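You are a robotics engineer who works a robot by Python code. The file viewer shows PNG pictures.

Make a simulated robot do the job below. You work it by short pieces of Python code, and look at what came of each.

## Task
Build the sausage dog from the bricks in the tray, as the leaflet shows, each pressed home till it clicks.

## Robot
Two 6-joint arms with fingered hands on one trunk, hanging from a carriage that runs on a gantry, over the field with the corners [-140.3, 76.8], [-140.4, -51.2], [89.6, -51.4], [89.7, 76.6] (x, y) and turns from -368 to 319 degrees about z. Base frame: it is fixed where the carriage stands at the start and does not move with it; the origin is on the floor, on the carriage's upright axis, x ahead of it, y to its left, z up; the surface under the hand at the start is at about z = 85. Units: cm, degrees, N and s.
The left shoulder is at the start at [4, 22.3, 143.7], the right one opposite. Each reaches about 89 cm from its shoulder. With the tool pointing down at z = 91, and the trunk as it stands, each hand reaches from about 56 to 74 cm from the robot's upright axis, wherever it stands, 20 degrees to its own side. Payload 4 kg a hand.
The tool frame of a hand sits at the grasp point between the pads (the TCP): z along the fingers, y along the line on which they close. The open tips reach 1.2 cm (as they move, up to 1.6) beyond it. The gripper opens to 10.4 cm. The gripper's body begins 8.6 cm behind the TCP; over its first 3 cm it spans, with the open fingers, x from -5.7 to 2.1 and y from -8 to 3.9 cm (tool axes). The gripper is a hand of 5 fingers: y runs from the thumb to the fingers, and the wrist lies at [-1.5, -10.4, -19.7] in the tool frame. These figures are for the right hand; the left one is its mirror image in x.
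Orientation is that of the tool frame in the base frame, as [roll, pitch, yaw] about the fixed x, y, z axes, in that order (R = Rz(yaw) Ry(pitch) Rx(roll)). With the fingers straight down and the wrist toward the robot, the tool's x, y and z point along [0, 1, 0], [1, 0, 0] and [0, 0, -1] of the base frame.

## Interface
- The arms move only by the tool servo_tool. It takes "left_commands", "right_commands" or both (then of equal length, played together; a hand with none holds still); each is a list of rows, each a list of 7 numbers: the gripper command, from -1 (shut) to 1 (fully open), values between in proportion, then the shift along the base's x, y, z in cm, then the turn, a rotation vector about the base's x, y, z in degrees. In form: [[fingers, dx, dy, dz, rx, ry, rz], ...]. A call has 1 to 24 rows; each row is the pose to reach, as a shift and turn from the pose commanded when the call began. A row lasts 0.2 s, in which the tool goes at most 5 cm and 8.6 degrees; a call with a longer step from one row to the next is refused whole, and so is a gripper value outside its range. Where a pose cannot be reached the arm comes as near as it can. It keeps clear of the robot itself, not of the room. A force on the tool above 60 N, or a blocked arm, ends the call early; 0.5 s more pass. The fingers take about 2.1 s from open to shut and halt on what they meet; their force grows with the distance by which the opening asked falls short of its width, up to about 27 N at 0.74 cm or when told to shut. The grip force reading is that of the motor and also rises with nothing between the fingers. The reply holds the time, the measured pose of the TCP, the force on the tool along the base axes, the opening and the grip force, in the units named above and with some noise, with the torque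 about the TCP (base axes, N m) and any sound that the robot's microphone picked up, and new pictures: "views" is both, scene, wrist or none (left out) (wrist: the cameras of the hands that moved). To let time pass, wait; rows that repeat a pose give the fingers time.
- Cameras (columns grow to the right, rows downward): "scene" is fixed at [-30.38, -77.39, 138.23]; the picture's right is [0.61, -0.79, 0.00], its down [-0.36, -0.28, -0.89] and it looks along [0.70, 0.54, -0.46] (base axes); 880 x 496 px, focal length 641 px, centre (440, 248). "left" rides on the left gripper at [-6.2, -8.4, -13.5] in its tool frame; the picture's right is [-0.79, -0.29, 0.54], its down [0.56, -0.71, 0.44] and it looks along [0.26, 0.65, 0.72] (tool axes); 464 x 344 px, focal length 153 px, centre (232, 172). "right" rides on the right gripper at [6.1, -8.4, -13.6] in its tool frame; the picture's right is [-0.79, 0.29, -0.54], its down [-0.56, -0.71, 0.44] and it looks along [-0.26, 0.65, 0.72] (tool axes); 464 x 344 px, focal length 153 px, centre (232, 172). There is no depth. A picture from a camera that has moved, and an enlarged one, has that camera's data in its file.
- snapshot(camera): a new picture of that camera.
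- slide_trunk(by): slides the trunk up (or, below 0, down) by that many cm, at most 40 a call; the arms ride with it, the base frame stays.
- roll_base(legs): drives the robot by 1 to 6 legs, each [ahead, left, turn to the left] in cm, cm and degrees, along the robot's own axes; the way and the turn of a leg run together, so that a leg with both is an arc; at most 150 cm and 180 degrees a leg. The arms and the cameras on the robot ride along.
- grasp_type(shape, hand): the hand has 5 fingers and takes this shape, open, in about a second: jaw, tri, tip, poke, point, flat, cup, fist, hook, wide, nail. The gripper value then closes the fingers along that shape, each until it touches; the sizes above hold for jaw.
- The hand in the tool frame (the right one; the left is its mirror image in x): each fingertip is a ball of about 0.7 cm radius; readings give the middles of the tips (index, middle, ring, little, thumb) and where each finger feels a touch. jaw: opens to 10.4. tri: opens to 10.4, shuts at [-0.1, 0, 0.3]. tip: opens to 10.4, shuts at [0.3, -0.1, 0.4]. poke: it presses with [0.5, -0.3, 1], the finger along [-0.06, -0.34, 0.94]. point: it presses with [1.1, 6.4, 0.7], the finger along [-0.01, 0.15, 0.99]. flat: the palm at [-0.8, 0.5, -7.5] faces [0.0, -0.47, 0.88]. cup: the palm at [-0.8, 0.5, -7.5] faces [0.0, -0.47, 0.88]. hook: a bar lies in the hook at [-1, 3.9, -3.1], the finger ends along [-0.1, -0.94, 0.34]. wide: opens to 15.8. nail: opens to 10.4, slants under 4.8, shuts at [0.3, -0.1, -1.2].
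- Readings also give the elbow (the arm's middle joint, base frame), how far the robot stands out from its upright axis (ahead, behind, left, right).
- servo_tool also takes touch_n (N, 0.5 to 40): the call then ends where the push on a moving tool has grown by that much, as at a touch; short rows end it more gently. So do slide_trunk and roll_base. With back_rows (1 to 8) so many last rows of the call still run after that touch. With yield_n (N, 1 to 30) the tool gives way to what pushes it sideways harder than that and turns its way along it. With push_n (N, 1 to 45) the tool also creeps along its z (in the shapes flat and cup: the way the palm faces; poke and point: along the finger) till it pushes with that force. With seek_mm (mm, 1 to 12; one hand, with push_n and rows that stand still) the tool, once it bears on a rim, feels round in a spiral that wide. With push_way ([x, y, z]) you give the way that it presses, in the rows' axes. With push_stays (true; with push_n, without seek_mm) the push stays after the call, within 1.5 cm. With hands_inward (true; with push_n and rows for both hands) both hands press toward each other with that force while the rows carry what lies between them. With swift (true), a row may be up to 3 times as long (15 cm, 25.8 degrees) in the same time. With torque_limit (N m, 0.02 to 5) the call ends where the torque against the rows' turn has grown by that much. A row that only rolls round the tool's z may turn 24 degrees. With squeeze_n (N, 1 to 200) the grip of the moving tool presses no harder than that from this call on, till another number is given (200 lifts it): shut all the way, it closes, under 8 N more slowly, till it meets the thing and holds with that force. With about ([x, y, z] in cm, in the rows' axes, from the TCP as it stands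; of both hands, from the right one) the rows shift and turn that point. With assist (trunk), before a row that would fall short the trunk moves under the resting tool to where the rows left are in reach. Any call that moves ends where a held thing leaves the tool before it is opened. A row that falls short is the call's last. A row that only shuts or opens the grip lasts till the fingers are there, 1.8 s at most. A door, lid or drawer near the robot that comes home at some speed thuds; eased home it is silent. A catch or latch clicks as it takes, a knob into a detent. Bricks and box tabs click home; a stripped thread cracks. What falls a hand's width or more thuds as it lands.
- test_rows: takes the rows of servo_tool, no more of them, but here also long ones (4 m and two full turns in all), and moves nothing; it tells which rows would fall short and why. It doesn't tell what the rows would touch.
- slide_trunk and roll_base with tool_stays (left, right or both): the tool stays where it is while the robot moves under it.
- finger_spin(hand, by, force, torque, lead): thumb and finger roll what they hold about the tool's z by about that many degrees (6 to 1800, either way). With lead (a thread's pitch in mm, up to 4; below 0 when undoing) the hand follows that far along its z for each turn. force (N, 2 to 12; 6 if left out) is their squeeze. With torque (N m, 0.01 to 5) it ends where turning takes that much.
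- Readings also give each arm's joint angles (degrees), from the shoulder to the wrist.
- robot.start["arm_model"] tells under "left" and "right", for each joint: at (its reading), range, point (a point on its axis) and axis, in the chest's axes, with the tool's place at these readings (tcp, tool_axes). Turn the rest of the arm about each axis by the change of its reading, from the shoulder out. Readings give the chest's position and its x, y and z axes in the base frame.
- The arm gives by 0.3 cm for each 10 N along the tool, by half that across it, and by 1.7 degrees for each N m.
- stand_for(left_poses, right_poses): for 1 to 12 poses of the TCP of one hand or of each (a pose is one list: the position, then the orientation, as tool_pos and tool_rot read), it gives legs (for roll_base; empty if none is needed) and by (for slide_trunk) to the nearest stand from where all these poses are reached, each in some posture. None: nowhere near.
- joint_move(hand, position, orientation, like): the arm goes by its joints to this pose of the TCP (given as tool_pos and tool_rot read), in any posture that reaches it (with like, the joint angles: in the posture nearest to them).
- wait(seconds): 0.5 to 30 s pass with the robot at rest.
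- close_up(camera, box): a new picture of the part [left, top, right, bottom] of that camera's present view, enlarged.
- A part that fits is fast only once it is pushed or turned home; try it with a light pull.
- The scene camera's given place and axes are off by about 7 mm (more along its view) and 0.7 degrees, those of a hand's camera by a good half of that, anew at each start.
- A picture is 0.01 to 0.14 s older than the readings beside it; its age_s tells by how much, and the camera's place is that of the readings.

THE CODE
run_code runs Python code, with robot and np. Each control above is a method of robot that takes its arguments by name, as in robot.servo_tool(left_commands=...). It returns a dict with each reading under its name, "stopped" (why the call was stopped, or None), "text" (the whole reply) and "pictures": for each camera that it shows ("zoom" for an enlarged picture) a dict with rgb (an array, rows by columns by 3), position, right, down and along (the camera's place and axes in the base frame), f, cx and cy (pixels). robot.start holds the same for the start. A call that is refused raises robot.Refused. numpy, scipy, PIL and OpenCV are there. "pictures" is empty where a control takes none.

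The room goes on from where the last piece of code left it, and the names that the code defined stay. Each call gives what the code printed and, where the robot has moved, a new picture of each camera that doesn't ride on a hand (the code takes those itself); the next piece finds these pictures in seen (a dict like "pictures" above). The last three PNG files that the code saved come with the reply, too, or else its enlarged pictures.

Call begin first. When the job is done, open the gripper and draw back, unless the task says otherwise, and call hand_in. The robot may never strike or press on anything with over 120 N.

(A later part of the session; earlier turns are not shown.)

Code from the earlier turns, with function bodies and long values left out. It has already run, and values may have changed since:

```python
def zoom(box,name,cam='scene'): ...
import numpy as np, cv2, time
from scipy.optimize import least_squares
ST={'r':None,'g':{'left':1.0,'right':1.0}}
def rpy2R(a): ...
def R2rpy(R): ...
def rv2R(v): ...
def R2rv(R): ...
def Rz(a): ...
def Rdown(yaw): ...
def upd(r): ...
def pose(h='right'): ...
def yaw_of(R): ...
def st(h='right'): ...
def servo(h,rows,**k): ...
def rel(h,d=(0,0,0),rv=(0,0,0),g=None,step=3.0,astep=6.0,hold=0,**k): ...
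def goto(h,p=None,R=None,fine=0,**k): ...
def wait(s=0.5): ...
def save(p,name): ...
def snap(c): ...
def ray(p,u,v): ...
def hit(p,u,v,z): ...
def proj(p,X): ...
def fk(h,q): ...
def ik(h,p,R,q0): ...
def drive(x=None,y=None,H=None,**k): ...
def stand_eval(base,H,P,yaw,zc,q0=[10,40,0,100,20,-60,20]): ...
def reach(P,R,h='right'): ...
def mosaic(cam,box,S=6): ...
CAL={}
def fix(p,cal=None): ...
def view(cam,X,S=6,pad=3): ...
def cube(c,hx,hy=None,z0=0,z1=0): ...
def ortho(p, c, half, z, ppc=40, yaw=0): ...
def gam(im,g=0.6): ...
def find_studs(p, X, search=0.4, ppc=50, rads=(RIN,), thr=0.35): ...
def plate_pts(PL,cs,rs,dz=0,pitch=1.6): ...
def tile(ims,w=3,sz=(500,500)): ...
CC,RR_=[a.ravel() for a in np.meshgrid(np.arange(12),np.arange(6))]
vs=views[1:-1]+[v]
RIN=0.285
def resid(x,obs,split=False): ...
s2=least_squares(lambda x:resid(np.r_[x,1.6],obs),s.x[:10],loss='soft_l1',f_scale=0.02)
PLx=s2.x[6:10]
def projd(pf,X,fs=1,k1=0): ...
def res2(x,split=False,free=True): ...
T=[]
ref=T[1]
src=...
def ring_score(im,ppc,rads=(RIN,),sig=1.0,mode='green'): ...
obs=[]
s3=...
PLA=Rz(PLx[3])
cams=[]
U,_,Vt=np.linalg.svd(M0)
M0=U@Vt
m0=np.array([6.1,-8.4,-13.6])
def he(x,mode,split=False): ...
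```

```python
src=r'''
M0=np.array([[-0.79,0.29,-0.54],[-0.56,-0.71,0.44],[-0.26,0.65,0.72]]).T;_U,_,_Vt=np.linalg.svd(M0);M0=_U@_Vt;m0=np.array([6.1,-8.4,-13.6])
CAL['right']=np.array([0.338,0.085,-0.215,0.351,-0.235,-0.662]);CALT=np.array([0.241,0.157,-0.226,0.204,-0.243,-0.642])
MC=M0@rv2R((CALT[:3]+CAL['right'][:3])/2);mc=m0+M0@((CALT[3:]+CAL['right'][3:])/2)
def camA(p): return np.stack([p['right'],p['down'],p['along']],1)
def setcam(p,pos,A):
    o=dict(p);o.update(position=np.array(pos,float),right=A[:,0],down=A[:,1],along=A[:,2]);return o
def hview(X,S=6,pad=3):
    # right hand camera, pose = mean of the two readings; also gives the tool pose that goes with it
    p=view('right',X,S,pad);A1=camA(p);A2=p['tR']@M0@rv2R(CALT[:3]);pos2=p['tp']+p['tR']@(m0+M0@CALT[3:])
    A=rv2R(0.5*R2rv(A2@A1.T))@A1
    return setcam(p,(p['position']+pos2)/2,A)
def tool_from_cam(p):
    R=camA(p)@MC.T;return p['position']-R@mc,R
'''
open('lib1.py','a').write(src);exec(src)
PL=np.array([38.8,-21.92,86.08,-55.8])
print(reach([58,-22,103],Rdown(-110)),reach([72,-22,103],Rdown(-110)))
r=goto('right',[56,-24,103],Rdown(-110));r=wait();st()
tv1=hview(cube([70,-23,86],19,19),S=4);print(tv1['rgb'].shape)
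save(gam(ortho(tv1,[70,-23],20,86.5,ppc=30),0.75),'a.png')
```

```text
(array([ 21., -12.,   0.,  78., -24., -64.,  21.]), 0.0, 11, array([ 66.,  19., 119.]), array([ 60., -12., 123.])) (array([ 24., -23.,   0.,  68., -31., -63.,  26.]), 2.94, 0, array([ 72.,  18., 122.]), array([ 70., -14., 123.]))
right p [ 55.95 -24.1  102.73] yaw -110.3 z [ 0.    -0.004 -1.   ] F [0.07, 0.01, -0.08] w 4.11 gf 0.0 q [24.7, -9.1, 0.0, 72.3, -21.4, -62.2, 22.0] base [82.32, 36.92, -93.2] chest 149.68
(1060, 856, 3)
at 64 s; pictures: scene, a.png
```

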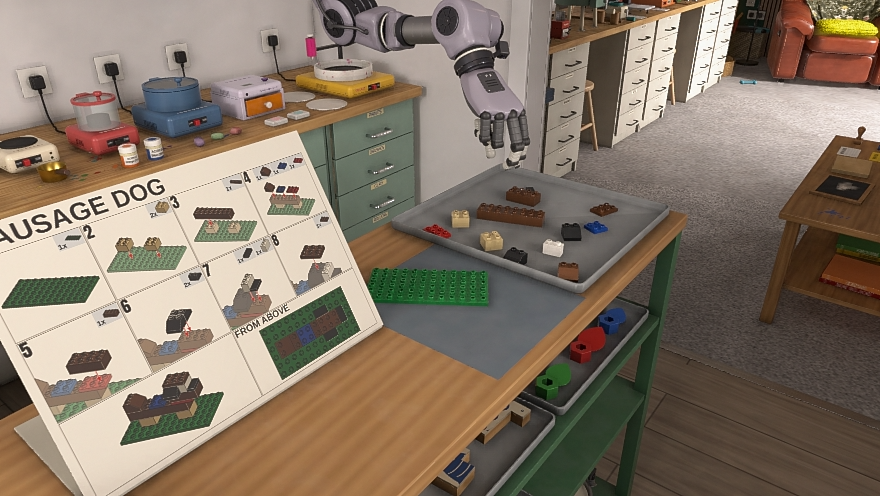

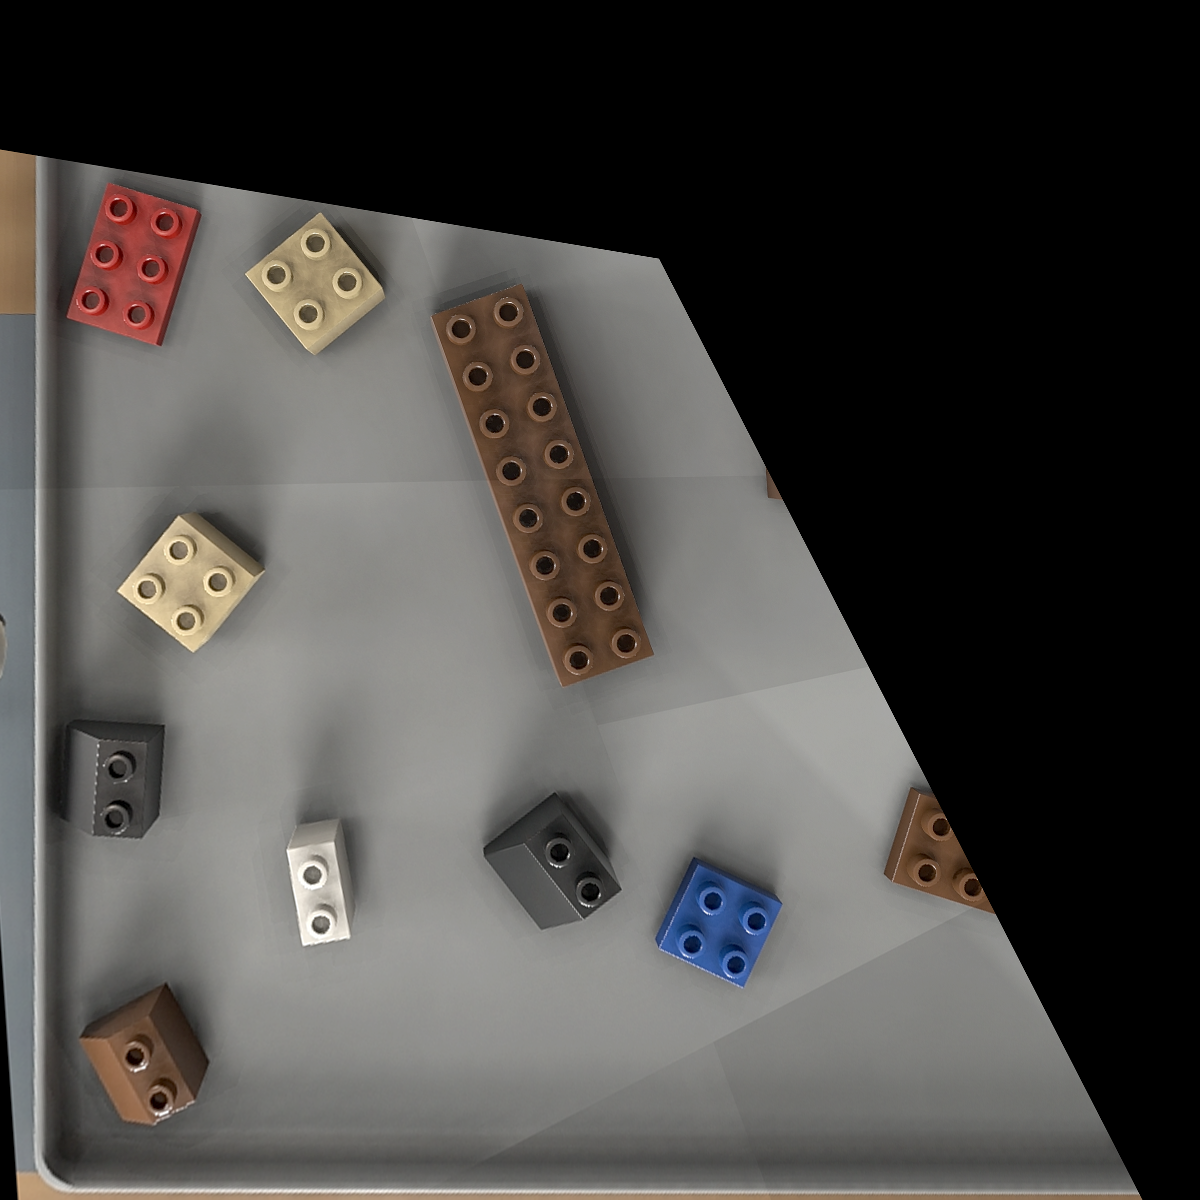

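```python
src=r'''
from scipy.ndimage import map_coordinates
from scipy.optimize import minimize
DIM=dict(sh=0.36,gap=0.015,rin=0.29,rout=0.47,lip=0.4)
KIND={'b22':(2,2,1.92,'box'),'b28':(8,2,1.92,'box'),'b24':(4,2,1.92,'box'),'p22':(2,2,.64,'box'),'p23':(3,2,.64,'box'),'b12':(1,2,1.92,'box'),'t12':(1,2,.64,'tile'),'sl':(2,2,1.92,'slope'),'base':(12,6,.64,'box')}
def geom(kind):
    nx,ny,h,ty=KIND[kind];a=nx*.8-DIM['gap'];b=ny*.8-DIM['gap']
    prof=[(-a,0),(a,0),(a,h),(-a,h)] if ty!='slope' else [(-a,0),(a,0),(a,DIM['lip']),(0,h),(-a,h)]
    n=len(prof);N=[]
    for i in range(n):
        (x0,z0),(x1,z1)=prof[i],prof[(i+1)%n];v=np.array([z1-z0,0,x0-x1]);N.append(v/np.linalg.norm(v))
    E=[]
    for i in range(n):
        (x0,z0),(x1,z1)=prof[i],prof[(i+1)%n]
        for s in(-1,1):E.append(((x0,s*b,z0),(x1,s*b,z1),N[i],np.array([0,s,0.])))
        E.append(((x0,-b,z0),(x0,b,z0),N[i],N[i-1]))
    studs=[] if ty=='tile' else [((i-(nx-1)/2)*1.6,(j-(ny-1)/2)*1.6) for i in range(1 if ty=='slope' else nx) for j in range(ny)]
    planes=[(N[i],N[i]@[prof[i][0],0,prof[i][1]]) for i in range(n)]+[(np.array([0,s,0.]),b) for s in(-1,1)]
    return E,np.array(studs).reshape(-1,2),h,planes
def occl_body(kind,X,c,eps=0.02):
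    # is the segment X->c (local) blocked by the body?
    D=c-X;t0=np.zeros(len(X))+1e-4;t1=np.ones(len(X))
    for n,d in geom(kind)[3]:
        den=D@n;num=(d-eps)-X@n
        with np.errstate(divide='ignore',invalid='ignore'):t=num/den
        t1=np.where(den>0,np.minimum(t1,t),t1);t0=np.where(den<0,np.maximum(t0,t),t0)
    return t0<t1
def occl_studs(kind,X,c):
    _,S,h,_=geom(kind);o=np.zeros(len(X),bool)
    if not len(S):return o
    D=c-X
    for z in np.linspace(h+0.03,h+DIM['sh']-0.03,4):
        t=(z-X[:,2])/D[:,2];P=X[:,:2]+t[:,None]*D[:,:2]
        o|=(t>0)&(np.linalg.norm(P[:,None]-S[None],axis=2).min(1)<DIM['rout']-0.02)
    return o
def edge_pts(kind,c,step=0.12,studs=True):
    E,S,h,_=geom(kind);X=[];T=[];W=[]
    for a,b,n1,n2 in E:
        a=np.array(a);b=np.array(b);L=np.linalg.norm(b-a)
        if max((c-a)@n1,(c-a)@n2)<=0:continue
        k=max(2,int(L/step));t=(np.arange(k)+.5)/k;X.append(a+t[:,None]*(b-a));T.append(np.tile((b-a)/L,(k,1)));W.append(np.zeros(k))
    if studs:
      for s in S:
        th=np.arange(16)*np.pi/8;u=np.stack([np.cos(th),np.sin(th),0*th],1);tt=np.stack([-np.sin(th),np.cos(th),0*th],1)
        top=np.array([s[0],s[1],h+DIM['sh']]);bot=np.array([s[0],s[1],h])
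        X+=[top+DIM['rin']*u,top+DIM['rout']*u];T+=[tt,tt];W+=[np.ones(16),np.ones(16)*2]
        f=((c-bot-DIM['rout']*u)*u).sum(1)>0.15*np.linalg.norm(c-bot)
        X.append((bot+DIM['rout']*u)[f]);T.append(tt[f]);W.append(np.ones(f.sum())*3)
    X=np.vstack(X);T=np.vstack(T);W=np.concatenate(W);ok=~occl_studs(kind,X,c)
    return X[ok],T[ok],W[ok]
def B(kind,x,y,z,yaw): return dict(kind=kind,t=np.array([x,y,z],float),R=Rz(yaw))
def byaw(b): return np.degrees(np.arctan2(b['R'][1,0],b['R'][0,0]))
def bs(b): return '%s t=%s yaw=%.2f up=%s'%(b['kind'],b['t'],byaw(b),b['R'][:,2])
def vis_pts(b,p,others=(),studs=True):
    c=b['R'].T@(p['position']-b['t']);X,T,W=edge_pts(b['kind'],c,studs=studs);Xw=X@b['R'].T+b['t'];ok=np.ones(len(X),bool)
    for o in others:
        if o is b:continue
        Xl=(Xw-o['t'])@o['R'];cl=o['R'].T@(p['position']-o['t'])
        ok&=~occl_body(o['kind'],Xl,cl)&~occl_studs(o['kind'],Xl,cl)
    uv=proj(p,Xw);H,Wd=p['rgb'].shape[:2];ok&=(uv[:,0]>3)&(uv[:,1]>3)&(uv[:,0]<Wd-3)&(uv[:,1]<H-3)
    if p.get('mask') is not None:
        ok&=~p['mask'][np.clip(uv[:,1].astype(int),0,H-1),np.clip(uv[:,0].astype(int),0,Wd-1)]
    return X[ok],T[ok],W[ok]
def field(p,sig):
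    key=round(float(sig),1);F=p.setdefault('_F',{})
    if key not in F:
        g=cv2.GaussianBlur(np.sqrt(p['rgb'].astype(np.float32)+6),(0,0),key)
        gx=cv2.Sobel(g,cv2.CV_32F,1,0)*key/8;gy=cv2.Sobel(g,cv2.CV_32F,0,1)*key/8
        F[key]=np.stack([(gx*gx).sum(-1),(gy*gy).sum(-1),(gx*gy).sum(-1)])
    return F[key]
def escore(p,Xw,Tw,sig,sat=0.35):
    uv=proj(p,Xw);d=proj(p,Xw+0.01*Tw)-uv;d/=np.linalg.norm(d,axis=1,keepdims=True)+1e-12;nx,ny=-d[:,1],d[:,0]
    F=field(p,sig);a,b,c=[map_coordinates(F[i],[uv[:,1]-.5,uv[:,0]-.5],order=1,mode='nearest') for i in range(3)]
    gn=a*nx*nx+b*ny*ny+2*c*nx*ny;m=a+b+1e-6
    g=np.sqrt(np.maximum(gn,0))*(gn/m)
    return g/(g+sat)
def moved(b,x):
    h=KIND[b['kind']][2];c=b['t']+b['R']@[0,0,h];dR=rv2R(x[3:6]);R=dR@b['R']
    return dict(kind=b['kind'],t=c+x[:3]-R@[0,0,h],R=R)
def fit(b,views,dof=(0,1,5),others=(),rng=0.3,yrng=6,levels=(0.08,0.04,0.02),studs=True,prior=None):
    dof=list(dof);L=max(KIND[b['kind']][:2])*.8;sc=np.array([1,1,1,57/1.6,57/1.6,57/L])
    for li,lv in enumerate(levels):
        pts=[vis_pts(b,p,others,studs) for p in views]
        sig=[max(0.8,lv*p['f']/((b['t']-p['position'])@p['along'])) for p in views];n=sum(len(x[0]) for x in pts)
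        def f(y):
            x=np.zeros(6);x[dof]=y*sc[dof];m=moved(b,x)
            return -sum(escore(p,X@m['R'].T+m['t'],T@m['R'].T,s).sum() for p,(X,T,_),s in zip(views,pts,sig) if len(X))/max(n,1)
        y=np.zeros(len(dof))
        if li==0 and rng>0:
            best=f(y)
            for dx in np.arange(-rng,rng+.01,0.1):
                for dy in np.arange(-rng,rng+.01,0.1):
                    for da in ([0] if (5 not in dof or yrng==0) else np.arange(-yrng,yrng+.1,3)):
                        x=np.array([dx,dy,0,0,0,da]);yy=x[dof]/sc[dof];v=f(yy)
                        if v<best:best,y=v,yy
        s=minimize(f,y,method='Nelder-Mead',options=dict(initial_simplex=np.vstack([y,y+np.eye(len(y))*lv]),xatol=0.001,fatol=1e-5,maxfev=700))
        x=np.zeros(6);x[dof]=s.x*sc[dof];b=moved(b,x)
    b['score']=-s.fun;return b
def overlay(p,bs_,others=(),up=2,pad=0.8,col=(0,255,255),g=0.75,around=None):
    if isinstance(bs_,dict):bs_=[bs_]
    U=[proj(p,vis_pts(b,dict(p,mask=None),list(others)+list(bs_))[0]@b['R'].T+b['t']) for b in bs_];uv=np.vstack(U)
    ref=U[0] if around is None else proj(p,np.array(around,float))
    if len(ref)==0:return gam(p['rgb'],g)
    k=pad*p['f']/((bs_[0]['t']-p['position'])@p['along']);x0,y0=np.maximum(ref.min(0)-k,0).astype(int);x1,y1=(ref.max(0)+k).astype(int)
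    im=cv2.resize(gam(p['rgb'][y0:y1,x0:x1],g),None,fx=up,fy=up,interpolation=cv2.INTER_CUBIC)
    for i,uv in enumerate(U):
        for u,v in (uv-[x0,y0])*up-.5: cv2.circle(im,(int(u*16),int(v*16)),12,col if i==0 else (255,255,0),-1,cv2.LINE_AA,4)
    return im
'''
open('lib2.py','w').write(src);exec(src)
def from_ortho(u,v,z,p=tv1):
    X=np.array([50+u/30,-3-v/30,86.5]);uv=proj(p,X);return hit(p,uv[0],uv[1],z)
Z0=85.3
init={'red':('p23',129,261,73),'tan1':('b22',312,279,38),'tan2':('b22',183,585,-39),'body':('b28',544,486,-70.4),'blue':('p22',724,932,-25),'white':('b12',317,898,10),
 'ear1':('sl',117,793,176),'ear2':('sl',574,871,-143),'tail':('sl',148,1078,-151)}
BR={}
for n,(k,u,v,yaw) in init.items():
    X=from_ortho(u,v,Z0+KIND[k][2]+.36);b=B(k,X[0],X[1],Z0,yaw)
    if k=='sl':b['t']+=b['R']@[0.8,0,0]
    BR[n]=fit(b,[tv1],dof=(0,1,2,5),rng=0.2,yrng=3);print(n,bs(BR[n]),round(BR[n]['score'],2))
save(tile([overlay(tv1,BR[n],up=4) for n in BR],3,(520,520)),'a.png')
```

```text
red p23 t=[ 54.265 -11.714  85.517] yaw=72.99 up=[0. 0. 1.] 0.75
tan1 b22 t=[ 60.565 -12.524  85.455] yaw=39.16 up=[0. 0. 1.] 0.75
tan2 b22 t=[ 56.441 -22.351  85.471] yaw=-38.84 up=[0. 0. 1.] 0.76
body b28 t=[ 67.984 -19.16   85.49 ] yaw=-70.51 up=[0. 0. 1.] 0.71
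blue p22 t=[ 74.157 -34.112  85.431] yaw=-25.23 up=[0. 0. 1.] 0.69
white b12 t=[ 60.692 -32.492  85.215] yaw=9.74 up=[0. 0. 1.] 0.72
ear1 sl t=[ 53.338 -29.177  84.837] yaw=176.61 up=[0. 0. 1.] 0.63
ear2 sl t=[ 68.359 -31.989  85.486] yaw=-142.23 up=[0. 0. 1.] 0.65
tail sl t=[ 54.717 -38.248  85.849] yaw=-150.94 up=[0. 0. 1.] 0.67
at 64 s; pictures: a.png
```

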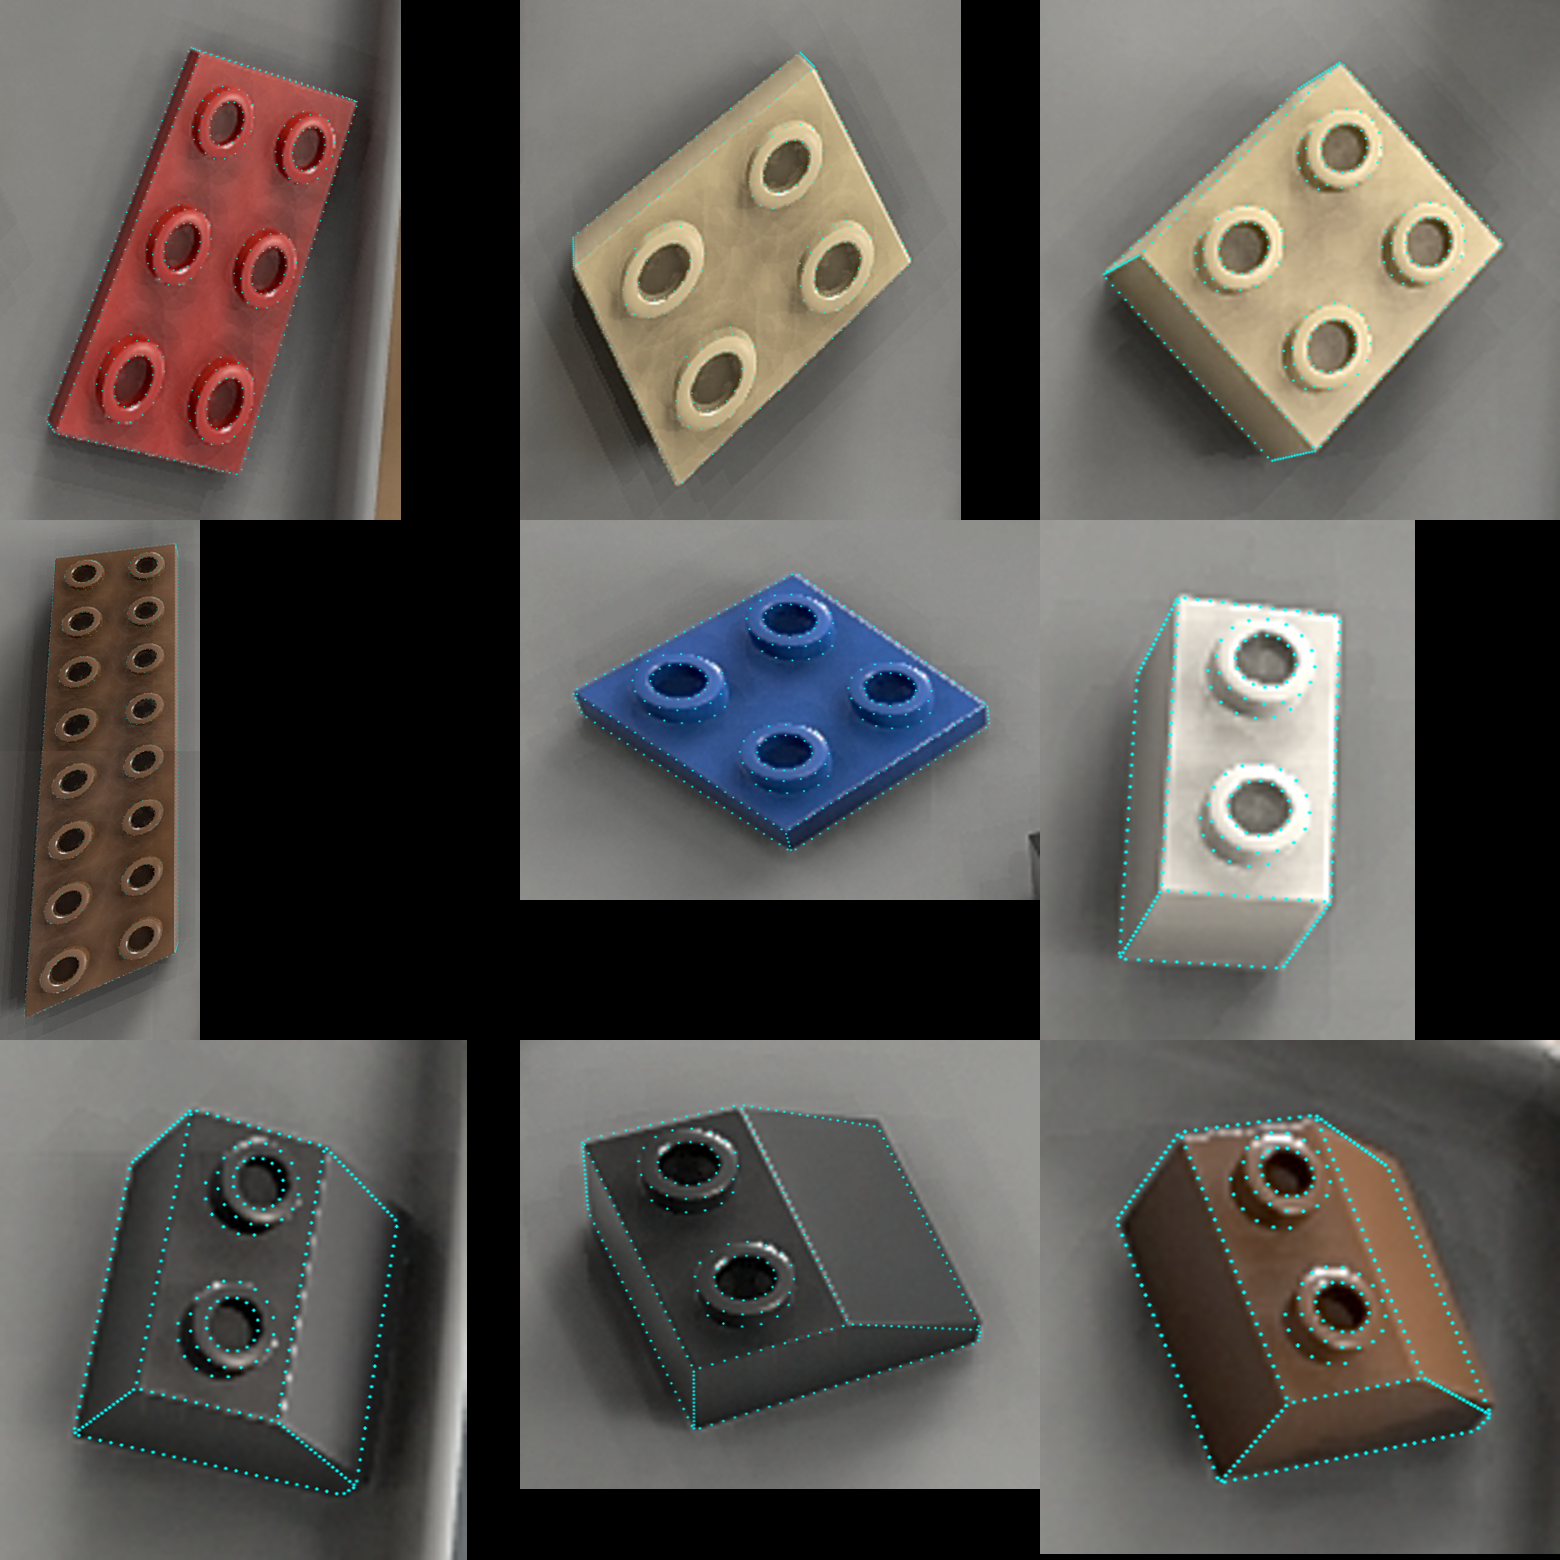

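```python
ZT=85.48
for n,(k,u,v,yaw) in init.items():
    X=from_ortho(u,v,ZT+KIND[k][2]+.36);b=B(k,X[0],X[1],ZT,yaw)
    if k=='sl':b['t']+=b['R']@[0.8,0,0]
    BR[n]=fit(b,[tv1],rng=0.1,yrng=3);print(n,bs(BR[n]),round(BR[n]['score'],2))
base=B('base',PL[0],PL[1],PL[2]-1.0,PL[3])
sv=mosaic('scene',[360,180,630,315],S=6)
# rough alignment from a few clicked corners
pz=sv
save(cv2.resize(overlay(sv,[base]+list(BR.values()),up=1,around=cube([60,-22,86],30)),None,fx=1,fy=1),'a.png')
```

```text
red p23 t=[ 54.253 -11.706  85.48 ] yaw=72.98 up=[0. 0. 1.] 0.75
tan1 b22 t=[ 60.568 -12.528  85.48 ] yaw=39.18 up=[0. 0. 1.] 0.75
tan2 b22 t=[ 56.443 -22.35   85.48 ] yaw=-38.84 up=[0. 0. 1.] 0.76
body b28 t=[ 67.986 -19.161  85.48 ] yaw=-70.51 up=[0. 0. 1.] 0.71
blue p22 t=[ 74.143 -34.089  85.48 ] yaw=-25.20 up=[0. 0. 1.] 0.69
white b12 t=[ 60.72  -32.371  85.48 ] yaw=9.37 up=[0. 0. 1.] 0.72
ear1 sl t=[ 53.554 -28.952  85.48 ] yaw=176.72 up=[0. 0. 1.] 0.62
ear2 sl t=[ 68.36  -31.992  85.48 ] yaw=-142.21 up=[0. 0. 1.] 0.65
tail sl t=[ 54.602 -38.494  85.48 ] yaw=-151.03 up=[0. 0. 1.] 0.66
at 64 s; pictures: a.png
```

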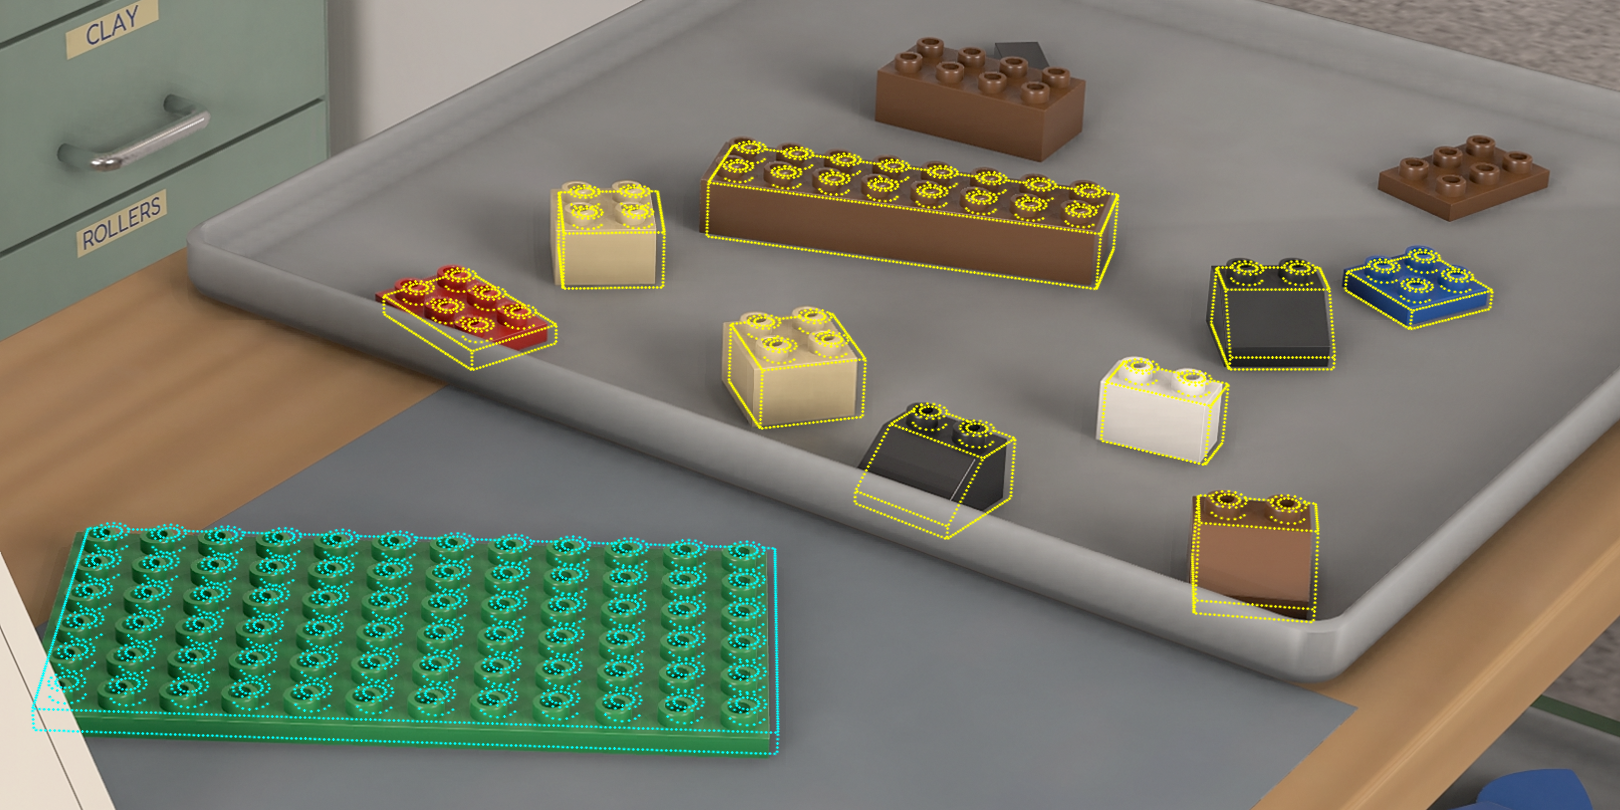

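```python
DIM['lip']=0.64
objs=dict(BR);objs['base']=base
X3=[];U2=[]
for n in ['base','tan1','tan2','body','blue','white','ear2','red']:
    b=objs[n];f_=fit(b,[sv],rng=0.4,yrng=0,dof=(0,1,5) if n in('base','body') else (0,1),levels=(0.08,0.04,0.025));print(n,f_['t']-b['t'],round(byaw(f_)-byaw(b),2),round(f_['score'],2))
    h=KIND[b['kind']][2]
    for q in ([[a*7,c*3,h] for a in(-1,1) for c in(-1,1)] if n=='base' else [[0,0,h]]):
        X3.append(b['t']+b['R']@q);U2.append(proj(sv,f_['t']+f_['R']@q))
X3=np.array(X3);U2=np.array(U2)
s=least_squares(lambda x:np.r_[(proj(fix(sv,x),X3)-U2).ravel(),x[:3]/0.7,x[3:]/0.7],np.zeros(6));print(s.x,s.fun[:-6].round(1))
CAL['scene']=s.x;sv=fix(sv)
for key,vals in dict(sh=[0.3,0.33,0.36,0.39,0.42,0.45],lip=[0.5,0.56,0.64,0.7]).items():
    old=DIM[key]
    for val in vals:
        DIM[key]=val;print(key,val,[round(fit(objs[n],[sv],dof=(0,1,5),rng=0,levels=(0.04,0.025))['score'],3) for n in (['tan1','tan2','body','blue'] if key=='sh' else ['ear2'])])
    DIM[key]=old
```

```text
base [-0.32   0.096  0.   ] 0.04 0.64
tan1 [0.083 0.383 0.   ] 0.0 0.66
tan2 [-0.033  0.263  0.   ] 0.0 0.64
body [0.156 0.354 0.   ] 0.24 0.62
blue [0.155 0.206 0.   ] 0.0 0.65
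white [0.028 0.176 0.   ] 0.0 0.68
ear2 [0.073 0.23  0.   ] 0.0 0.65
red [-0.005  0.341  0.   ] 0.0 0.58
[-0.414 -0.033  0.075  0.335 -0.798  0.502] [-0.7  0.6 -0.5 -1.1  0.7  0.4  0.8 -1.3  0.3  0.3  0.4  0.6  0.3 -0.1 -0.5 -0.6 -1.3  0.9  0.4 -0.2  0.1  0.7]
sh 0.3 [np.float64(0.618), np.float64(0.582), np.float64(0.579), np.float64(0.584)]
sh 0.33 [np.float64(0.654), np.float64(0.62), np.float64(0.626), np.float64(0.626)]
sh 0.36 [np.float64(0.669), np.float64(0.64), np.float64(0.649), np.float64(0.647)]
sh 0.39 [np.float64(0.672), np.float64(0.638), np.float64(0.664), np.float64(0.649)]
sh 0.42 [np.float64(0.663), np.float64(0.626), np.float64(0.663), np.float64(0.648)]
sh 0.45 [np.float64(0.642), np.float64(0.602), np.float64(0.646), np.float64(0.627)]
lip 0.5 [np.float64(0.616)]
lip 0.56 [np.float64(0.613)]
lip 0.64 [np.float64(0.65)]
lip 0.7 [np.float64(0.646)]
at 64 s; pictures: none, as the robot has not moved
```

```python
src=r'''
DIM.update(sh=0.39,lip=0.64);ZT=85.48
def gw(w): return float(np.clip(w/5.2-1,-1,1))
def tips_world(p=None):
    tp,tR=pose() if p is None else tool_from_cam(p)
    return np.array(ST['r']['right_fingertips'])@tR.T+tp
def draw_tips(p,im=None,which=(0,1,4),T=None):
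    im=p['rgb'].copy() if im is None else im
    T=tips_world(p if p['cam']=='right' else None) if T is None else T
    for i in which:
        d=T[i]-p['position'];d/=np.linalg.norm(d);a=np.cross(d,[0,0,1.]);a/=np.linalg.norm(a);b=np.cross(d,a);th=np.arange(24)*np.pi/12
        for u,v in proj(p,T[i]+0.7*(np.cos(th)[:,None]*a+np.sin(th)[:,None]*b))-.5: cv2.circle(im,(int(u*16),int(v*16)),12,(255,0,0),-1,cv2.LINE_AA,4)
    return im
def bbox(b,m=0.3):
    nx,ny,h,_=KIND[b['kind']];return np.array([[a*(nx*.8+m),c*(ny*.8+m),z] for a in(-1,1) for c in(-1,1) for z in(0,h+.4)])@b['R'].T+b['t']
def in_tool(b,p):
    tp,tR=tool_from_cam(p);return dict(kind=b['kind'],t=tR.T@(b['t']-tp),R=tR.T@b['R'])
def from_tool(bt,tp,tR): return dict(kind=bt['kind'],t=tp+tR@bt['t'],R=tR@bt['R'])
'''
open('lib2.py','a').write(src);exec(src)
ZT=85.48;base['t'][2]=85.05
b=BR['tan2'];gy=byaw(b)-90
print(reach(b['t']+[0,0,1.75],Rdown(gy)))
r=goto('right',b['t']+[0,0,9],Rdown(gy),g=gw(4.3));r=goto('right',b['t']+[0,0,5],Rdown(gy),fine=1);r=wait();st()
p=hview(np.vstack([bbox(b),cube(pose()[0],3,3,-1,1)]));b2=fit(b,[p]);print(bs(b2),b2['score'],in_tool(b2,p)['t'],r['right_fingertips'])
ps=view('scene',np.vstack([bbox(b),cube(pose()[0],4,4,-1,3)]))
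save(tile([overlay(dict(p,rgb=draw_tips(p)),b2,pad=5),overlay(dict(ps,rgb=draw_tips(ps)),b2,pad=7)],2,(900,900)),'a.png')
```

```text
(array([ 31.,  -8.,   0.,  28., -50., -38.,  73.]), 0.0, 15, array([ 64.,  14., 122.]), array([ 62., -13., 107.]))
right p [ 56.39 -22.31  90.57] yaw -128.9 z [ 0.001 -0.001 -1.   ] F [0.25, -0.03, 0.1] w 4.36 gf 0.1 q [26.8, -9.6, 0.0, 41.6, -44.2, -45.8, 62.7] base [82.32, 36.92, -93.2] chest 149.68
b22 t=[ 56.27  -22.379  85.48 ] yaw=-39.22 up=[0. 0. 1.] 0.6512975926672713 [-0.053  0.146  5.124] [[0.8, 2.83, 0.39], [-1.07, 2.89, 0.38], [-2.54, -0.72, -5.5], [-4.21, -0.98, -6.16], [-0.05, -2.94, 0.17]]
at 67 s; pictures: scene, a.png
```

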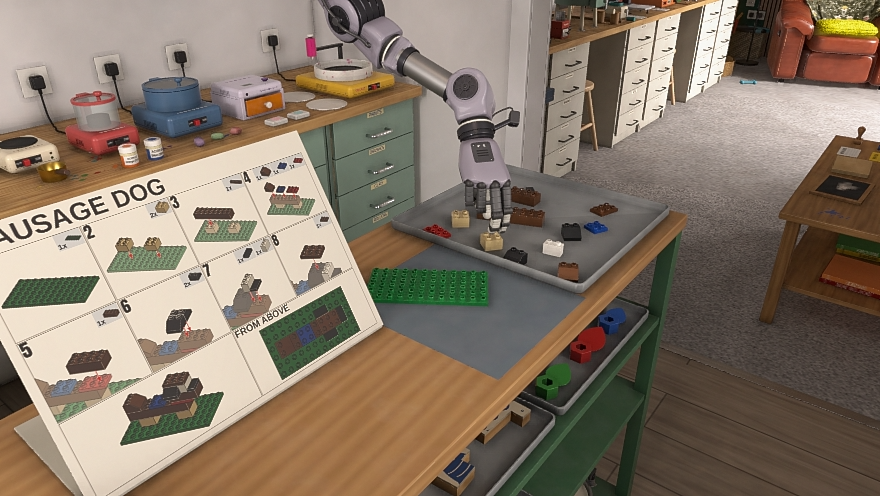

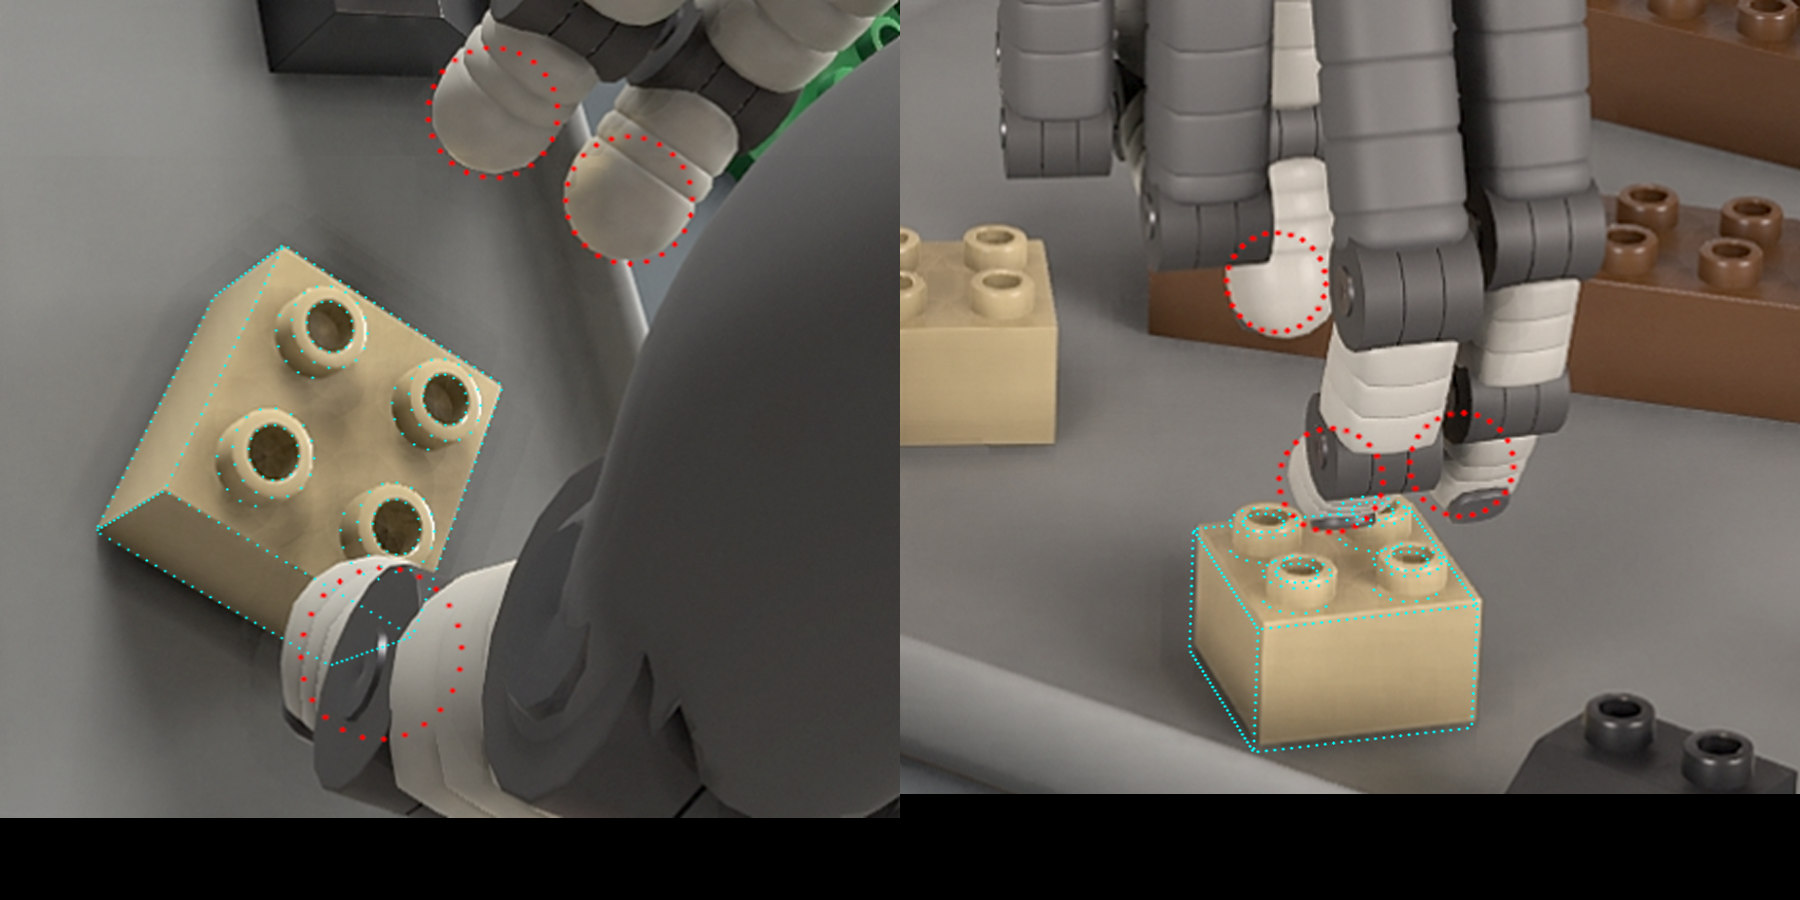

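```python
r=rel('right',[0,0,10])
r=upd(robot.slide_trunk(by=-3));r=drive(86,28);st()
for P,yw in [(b['t']+[0,0,1.75],gy),([36,-18,87],-145.8),([42,-26,100],-145.8),([60.5,-12.5,87],-141),([68,-19,87],-160.5),([68,-19,97],-160.5)]:print(reach(P,Rdown(yw)))
gy=byaw(b2)-90
r=goto('right',b2['t']+[0,0,4.5],Rdown(gy),fine=1);r=wait();st()
p=hview(np.vstack([bbox(b),cube(pose()[0],3,3,-1,1)]));b2=fit(b2,[p],dof=(0,1,2,5));print(bs(b2),b2['score'],in_tool(b2,p)['t'])
```

```text
right p [ 59.95 -31.25  97.66] yaw -129.1 z [-0.001  0.001 -1.   ] F [0.3, 1.1, -0.1] w 4.36 gf 0.1 q [23.2, -12.8, 0.0, 66.9, -37.7, -63.3, 46.5] base [85.41, 27.76, -93.8] chest 146.92
(array([  9.,  -8.,   0.,  68., -37., -50.,  51.]), 0.0, 15, array([ 67.,  17., 114.]), array([ 62., -13., 107.]))
(array([  9.,  13.,   0.,  65., -20., -52.,  62.]), 0.0, 36, array([ 55.,  18., 114.]), array([ 44., -11., 107.]))
(array([ 20.,   6.,   0.,  77., -23., -74.,  53.]), 0.0, 29, array([ 58.,  11., 116.]), array([ 50., -19., 120.]))
(array([ -6., -16.,   0.,  82., -51., -55.,  64.]), 0.0, 7, array([ 73.,  25., 114.]), array([ 68.,  -5., 107.]))
(array([ 11., -23.,   0.,  56., -64., -68.,  95.]), 0.0, 0, array([ 76.,  15., 116.]), array([ 77., -14., 107.]))
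(array([ 13., -23.,   0.,  76., -51., -83.,  74.]), 3.77, 0, array([ 76.,  14., 117.]), array([ 73., -17., 117.]))
  >> right hand out of reach, approached as far as the arm can: row 1 (row 1: the arm would meet the robot's body; short by 1.1 cm and 0.0 degrees)
  >> right hand out of reach, approached as far as the arm can: row 1 (row 1: the arm would meet the robot's body; short by 2.7 cm and 0.0 degrees)
right p [ 59.62 -30.38  96.73] yaw -129.1 z [-0.001  0.001 -1.   ] F [-0.2, 0.1, 0.0] w 4.36 gf 0.0 q [21.4, -12.4, 0.0, 68.1, -37.5, -62.5, 46.4] base [85.43, 27.72, -93.8] chest 146.92
b22 t=[ 56.358 -22.309  85.521] yaw=-39.12 up=[0. 0. 1.] 0.7391798024220331 [-7.6   -4.166 11.231]
at 72 s; pictures: scene, 198_zoom.png, 199_zoom.png, 200_zoom.png
```

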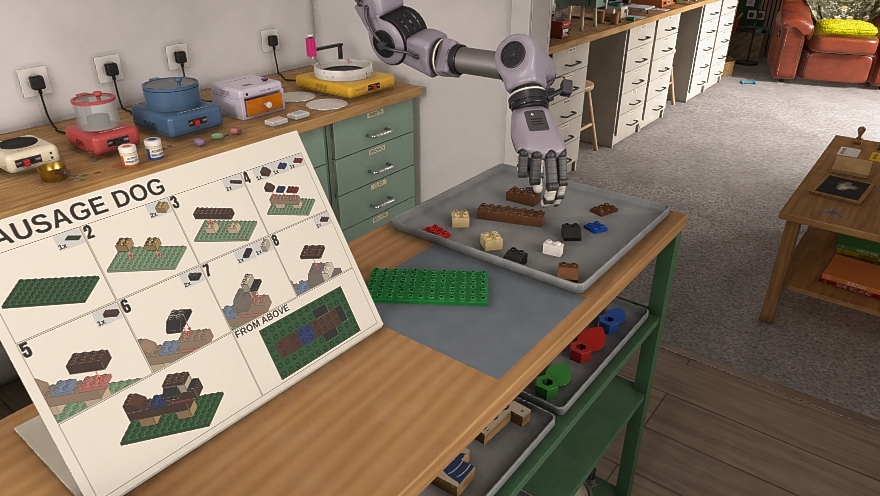

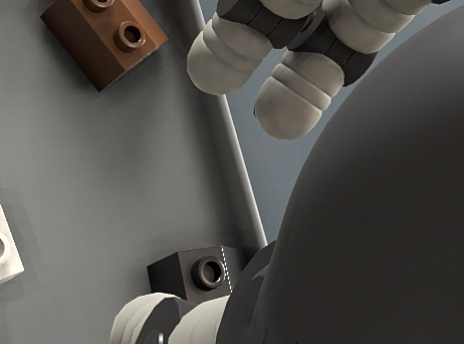

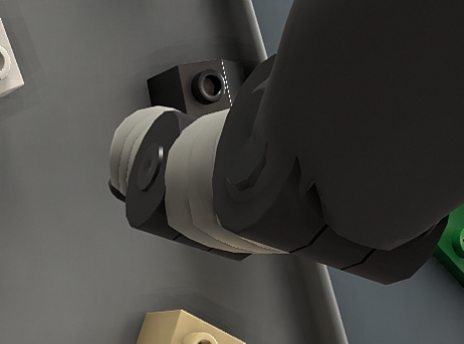

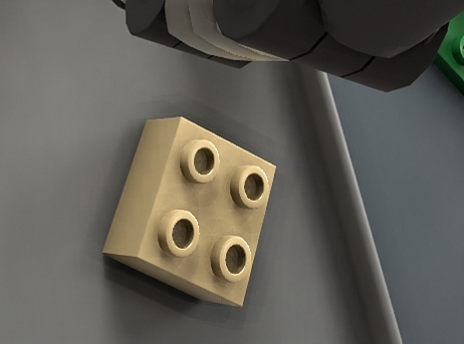

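```python
src=r'''
def short(r): return 'out of reach' in r['text'] or bool(r['stopped'])
def goto(h,p=None,R=None,fine=0,**k):
    for i in range(1+fine):
        p0,R0=pose(h)
        if p is None:p=p0
        if R is None:R=R0
        d=np.array(p,float)-p0; rv=R2rv(R@R0.T)
        if i>0 and np.linalg.norm(d)<0.06 and np.linalg.norm(rv)<0.25: break
        r=rel(h,d,rv,**k)
        if short(r): raise RuntimeError('move fell short')
    return ST['r']
def qual(q):
    return min(q[1]-0,(q[3]-40),(125-q[3]),abs(q[5])-25,112-abs(q[5]),150-abs(q[4]),160-abs(q[6]),q[0]+45)
def best_stand(poses,xs=(60,70,80,88),ys=(10,20,30,40,50),Hs=(-120,-105,-90,-75,-60),zc=147,top=4):
    res=[]
    for bx in xs:
        for by in ys:
            for H in Hs:
                sc=1e9;qs=[]
                for P,yw in poses:
                    l=Rz(-H)@(np.array(P,float)-[bx,by,zc])
                    if not(30<np.hypot(l[0]-4,l[1]+22)<66):sc=-1e9;break
                    q,e,mg,el,wr=stand_eval((bx,by),H,P,yw,zc);qs.append(q)
                    sc=min(sc,qual(q) if e<0.01 else -1e9)
                    if el[0]<38 and el[1]<8 and el[2]<124: sc=-1e9
                    if sc<-5:break
                if sc>-5:res.append((sc,bx,by,H,qs))
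    res.sort(key=lambda x:-x[0]);return res[:top]
'''
open('lib2.py','a').write(src);exec(src)
PS=[(b['t']+[0,0,1.75],gy),([36,-18,87],-145.8),([42,-26,100],-145.8),([60.5,-12.5,87],-141),([60.5,-12.5,96],-141)]
for x in best_stand(PS,xs=(80,88),ys=(20,30,40),Hs=(-90,-80,-70,-60)):print(x)
```

```text
(np.float64(19.0), 88, 40, -60, [array([ -4.,  28.,   0.,  71.,  -9., -56.,  78.]), array([-15.,  44.,   0.,  59.,   7., -45.,  92.]), array([-10.,  54.,   0.,  78.,  17., -68.,  89.]), array([-14.,  19.,   0.,  87., -20., -70.,  93.]), array([-18.,  26.,   0., 106., -12., -86.,  91.])])
(np.float64(10.0), 88, 40, -70, [array([ 10.,  17.,   0.,  62., -18., -54.,  67.]), array([  4.,  35.,   0.,  52.,  -2., -47.,  77.]), array([ 14.,  36.,   0.,  68.,   0., -71.,  70.]), array([ -3.,  10.,   0.,  80., -28., -67.,  81.]), array([ -5.,  12.,   0.,  98., -23., -82.,  74.])])
(np.float64(8.0), 80, 40, -60, [array([  2.,  19.,   0.,  72., -18., -61.,  78.]), array([-14.,  38.,   0.,  70.,  -0., -56.,  95.]), array([ -3.,  44.,   0.,  84.,   7., -79.,  88.]), array([ -8.,   8.,   0.,  85., -30., -74.,  90.]), array([ -9.,  11.,   0., 103., -26., -89.,  83.])])
(np.float64(6.0), 88, 30, -70, [array([ -9.,  17.,   0.,  84., -19., -59.,  72.]), array([-20.,  39.,   0.,  75.,  -1., -51.,  92.]), array([-13.,  46.,   0.,  94.,   8., -76.,  87.]), array([-19.,   6.,   0.,  95., -32., -67.,  84.]), array([-21.,   8.,   0., 113., -28., -82.,  76.])])
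at 72 s; pictures: none, as the robot has not moved
```

```python
r=goto('right',[52,-30,101]);
r=drive(88,40,-68);st()
r=goto('right',b2['t']+[0,0,10],Rdown(gy));st()
r=goto('right',b2['t']+[0,0,4.5],Rdown(gy),fine=1);r=wait();st()
p=hview(bbox(b));b2=fit(b2,[p],dof=(0,1,2,5));print(bs(b2),b2['score'],in_tool(b2,p)['t'])
save(overlay(dict(p,rgb=draw_tips(p)),b2,pad=5),'a.png')
```

```text
right p [ 82.68 -26.39 101.03] yaw -103.6 z [ 0.     0.002 -1.   ] F [-1.1, 0.2, -0.3] w 4.36 gf 0.1 q [22.2, -3.8, 0.0, 77.5, -25.9, -69.8, 38.3] base [88.18, 40.19, -68.3] chest 146.84
right p [ 56.29 -22.31  95.77] yaw -129.1 z [ 0.002 -0.004 -1.   ] F [1.2, -0.2, 0.0] w 4.36 gf 0.1 q [3.8, 24.8, 0.0, 83.6, -8.2, -69.8, 65.0] base [88.2, 40.23, -68.3] chest 146.84
right p [ 56.38 -22.38  90.07] yaw -129.4 z [-0.005  0.004 -1.   ] F [0.16, 0.06, 0.42] w 4.36 gf 0.1 q [6.0, 21.1, 0.0, 71.3, -13.1, -60.2, 67.1] base [88.2, 40.23, -68.3] chest 146.84
b22 t=[ 56.24  -22.469  85.487] yaw=-38.99 up=[0. 0. 1.] 0.6593871439022693 [-0.017  0.197  4.592]
at 81 s; pictures: scene, a.png
```

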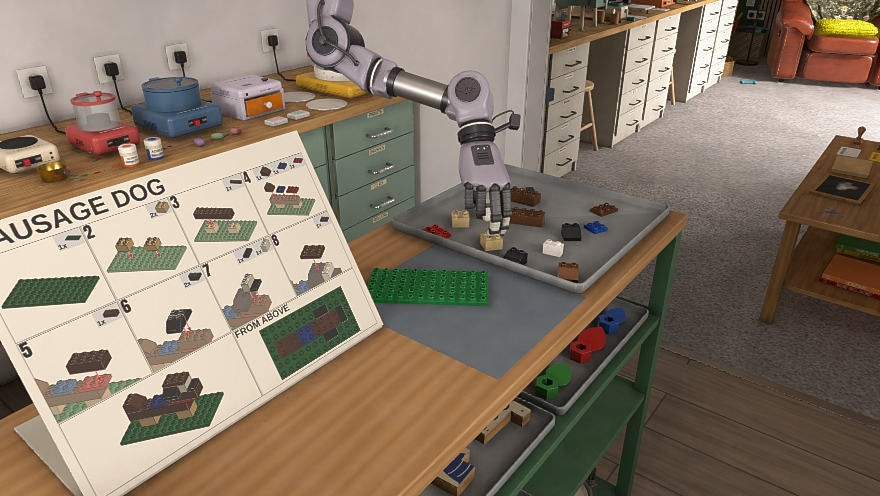

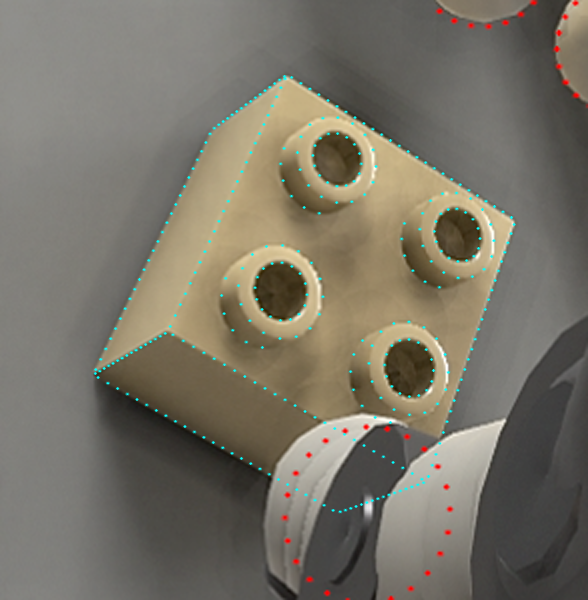

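```python
src=r'''
def grip(g=-1,n=3,**k):
    r=servo('right',[[g,0,0,0,0,0,0]]*n,**k);return r
def touches():
    return [l for l in ST['r']['text'].split('\n') if 'touch' in l]
def descend_to(b,p,off,guard=4):
    # bring the tool so that the brick's origin lies at off (tool frame)
    tp,tR=tool_from_cam(p);d=b['t']-(tp+tR@np.array(off,float))
    rel('right',[d[0],d[1],0]);return rel('right',[0,0,d[2]],step=0.5,touch_n=guard)
'''
open('lib2.py','a').write(src);exec(src)
r=descend_to(b2,p,[-0.08,0,1.72]);st()
r=grip(-1,squeeze_n=25);st();print(r['right_fingertips'],touches())
p=hview(bbox(b2,1.5));b3=fit(b2,[p],dof=range(6));print(bs(b3),b3['score'],bs(in_tool(b3,p)))
ps=view('scene',bbox(b2,3))
save(tile([overlay(dict(p,rgb=draw_tips(p)),b3,pad=5),overlay(dict(ps,rgb=draw_tips(ps)),b3,pad=7)],2,(800,700)),'a.png')
```

```text
right p [ 56.23 -22.58  87.11] yaw -129.5 z [-0.004  0.006 -1.   ] F [-0.1, -0.2, -0.5] w 4.36 gf 0.1 q [8.2, 19.8, 0.0, 62.9, -15.4, -54.0, 68.6] base [88.2, 40.23, -68.3] chest 146.84
right p [ 56.25 -22.57  87.14] yaw -129.4 z [-0.005  0.004 -1.   ] F [0.15, -0.25, 0.19] w 2.27 gf 25.2 q [8.2, 19.8, 0.0, 63.1, -15.4, -54.1, 68.7] base [88.2, 40.23, -68.3] chest 146.84
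[[0.71, 1.93, 0.47], [-1.0, 1.89, 0.45], [-2.75, -0.67, -6.33], [-4.16, -0.92, -6.76], [-0.1, -2.1, 0.27]] ['right_touch: [[0.68, 1.53, 0.5], [-1.02, 1.56, 0.42], -, -, [-0.1, -1.72, 0.29]]']
b22 t=[ 56.224 -22.474  85.449] yaw=-38.66 up=[ 0.001 -0.02   1.   ] 0.5537523361798175 b22 t=[-0.075 -0.048  1.705] yaw=-0.76 up=[ 0.006  0.014 -1.   ]
at 85 s; pictures: scene, a.png
```

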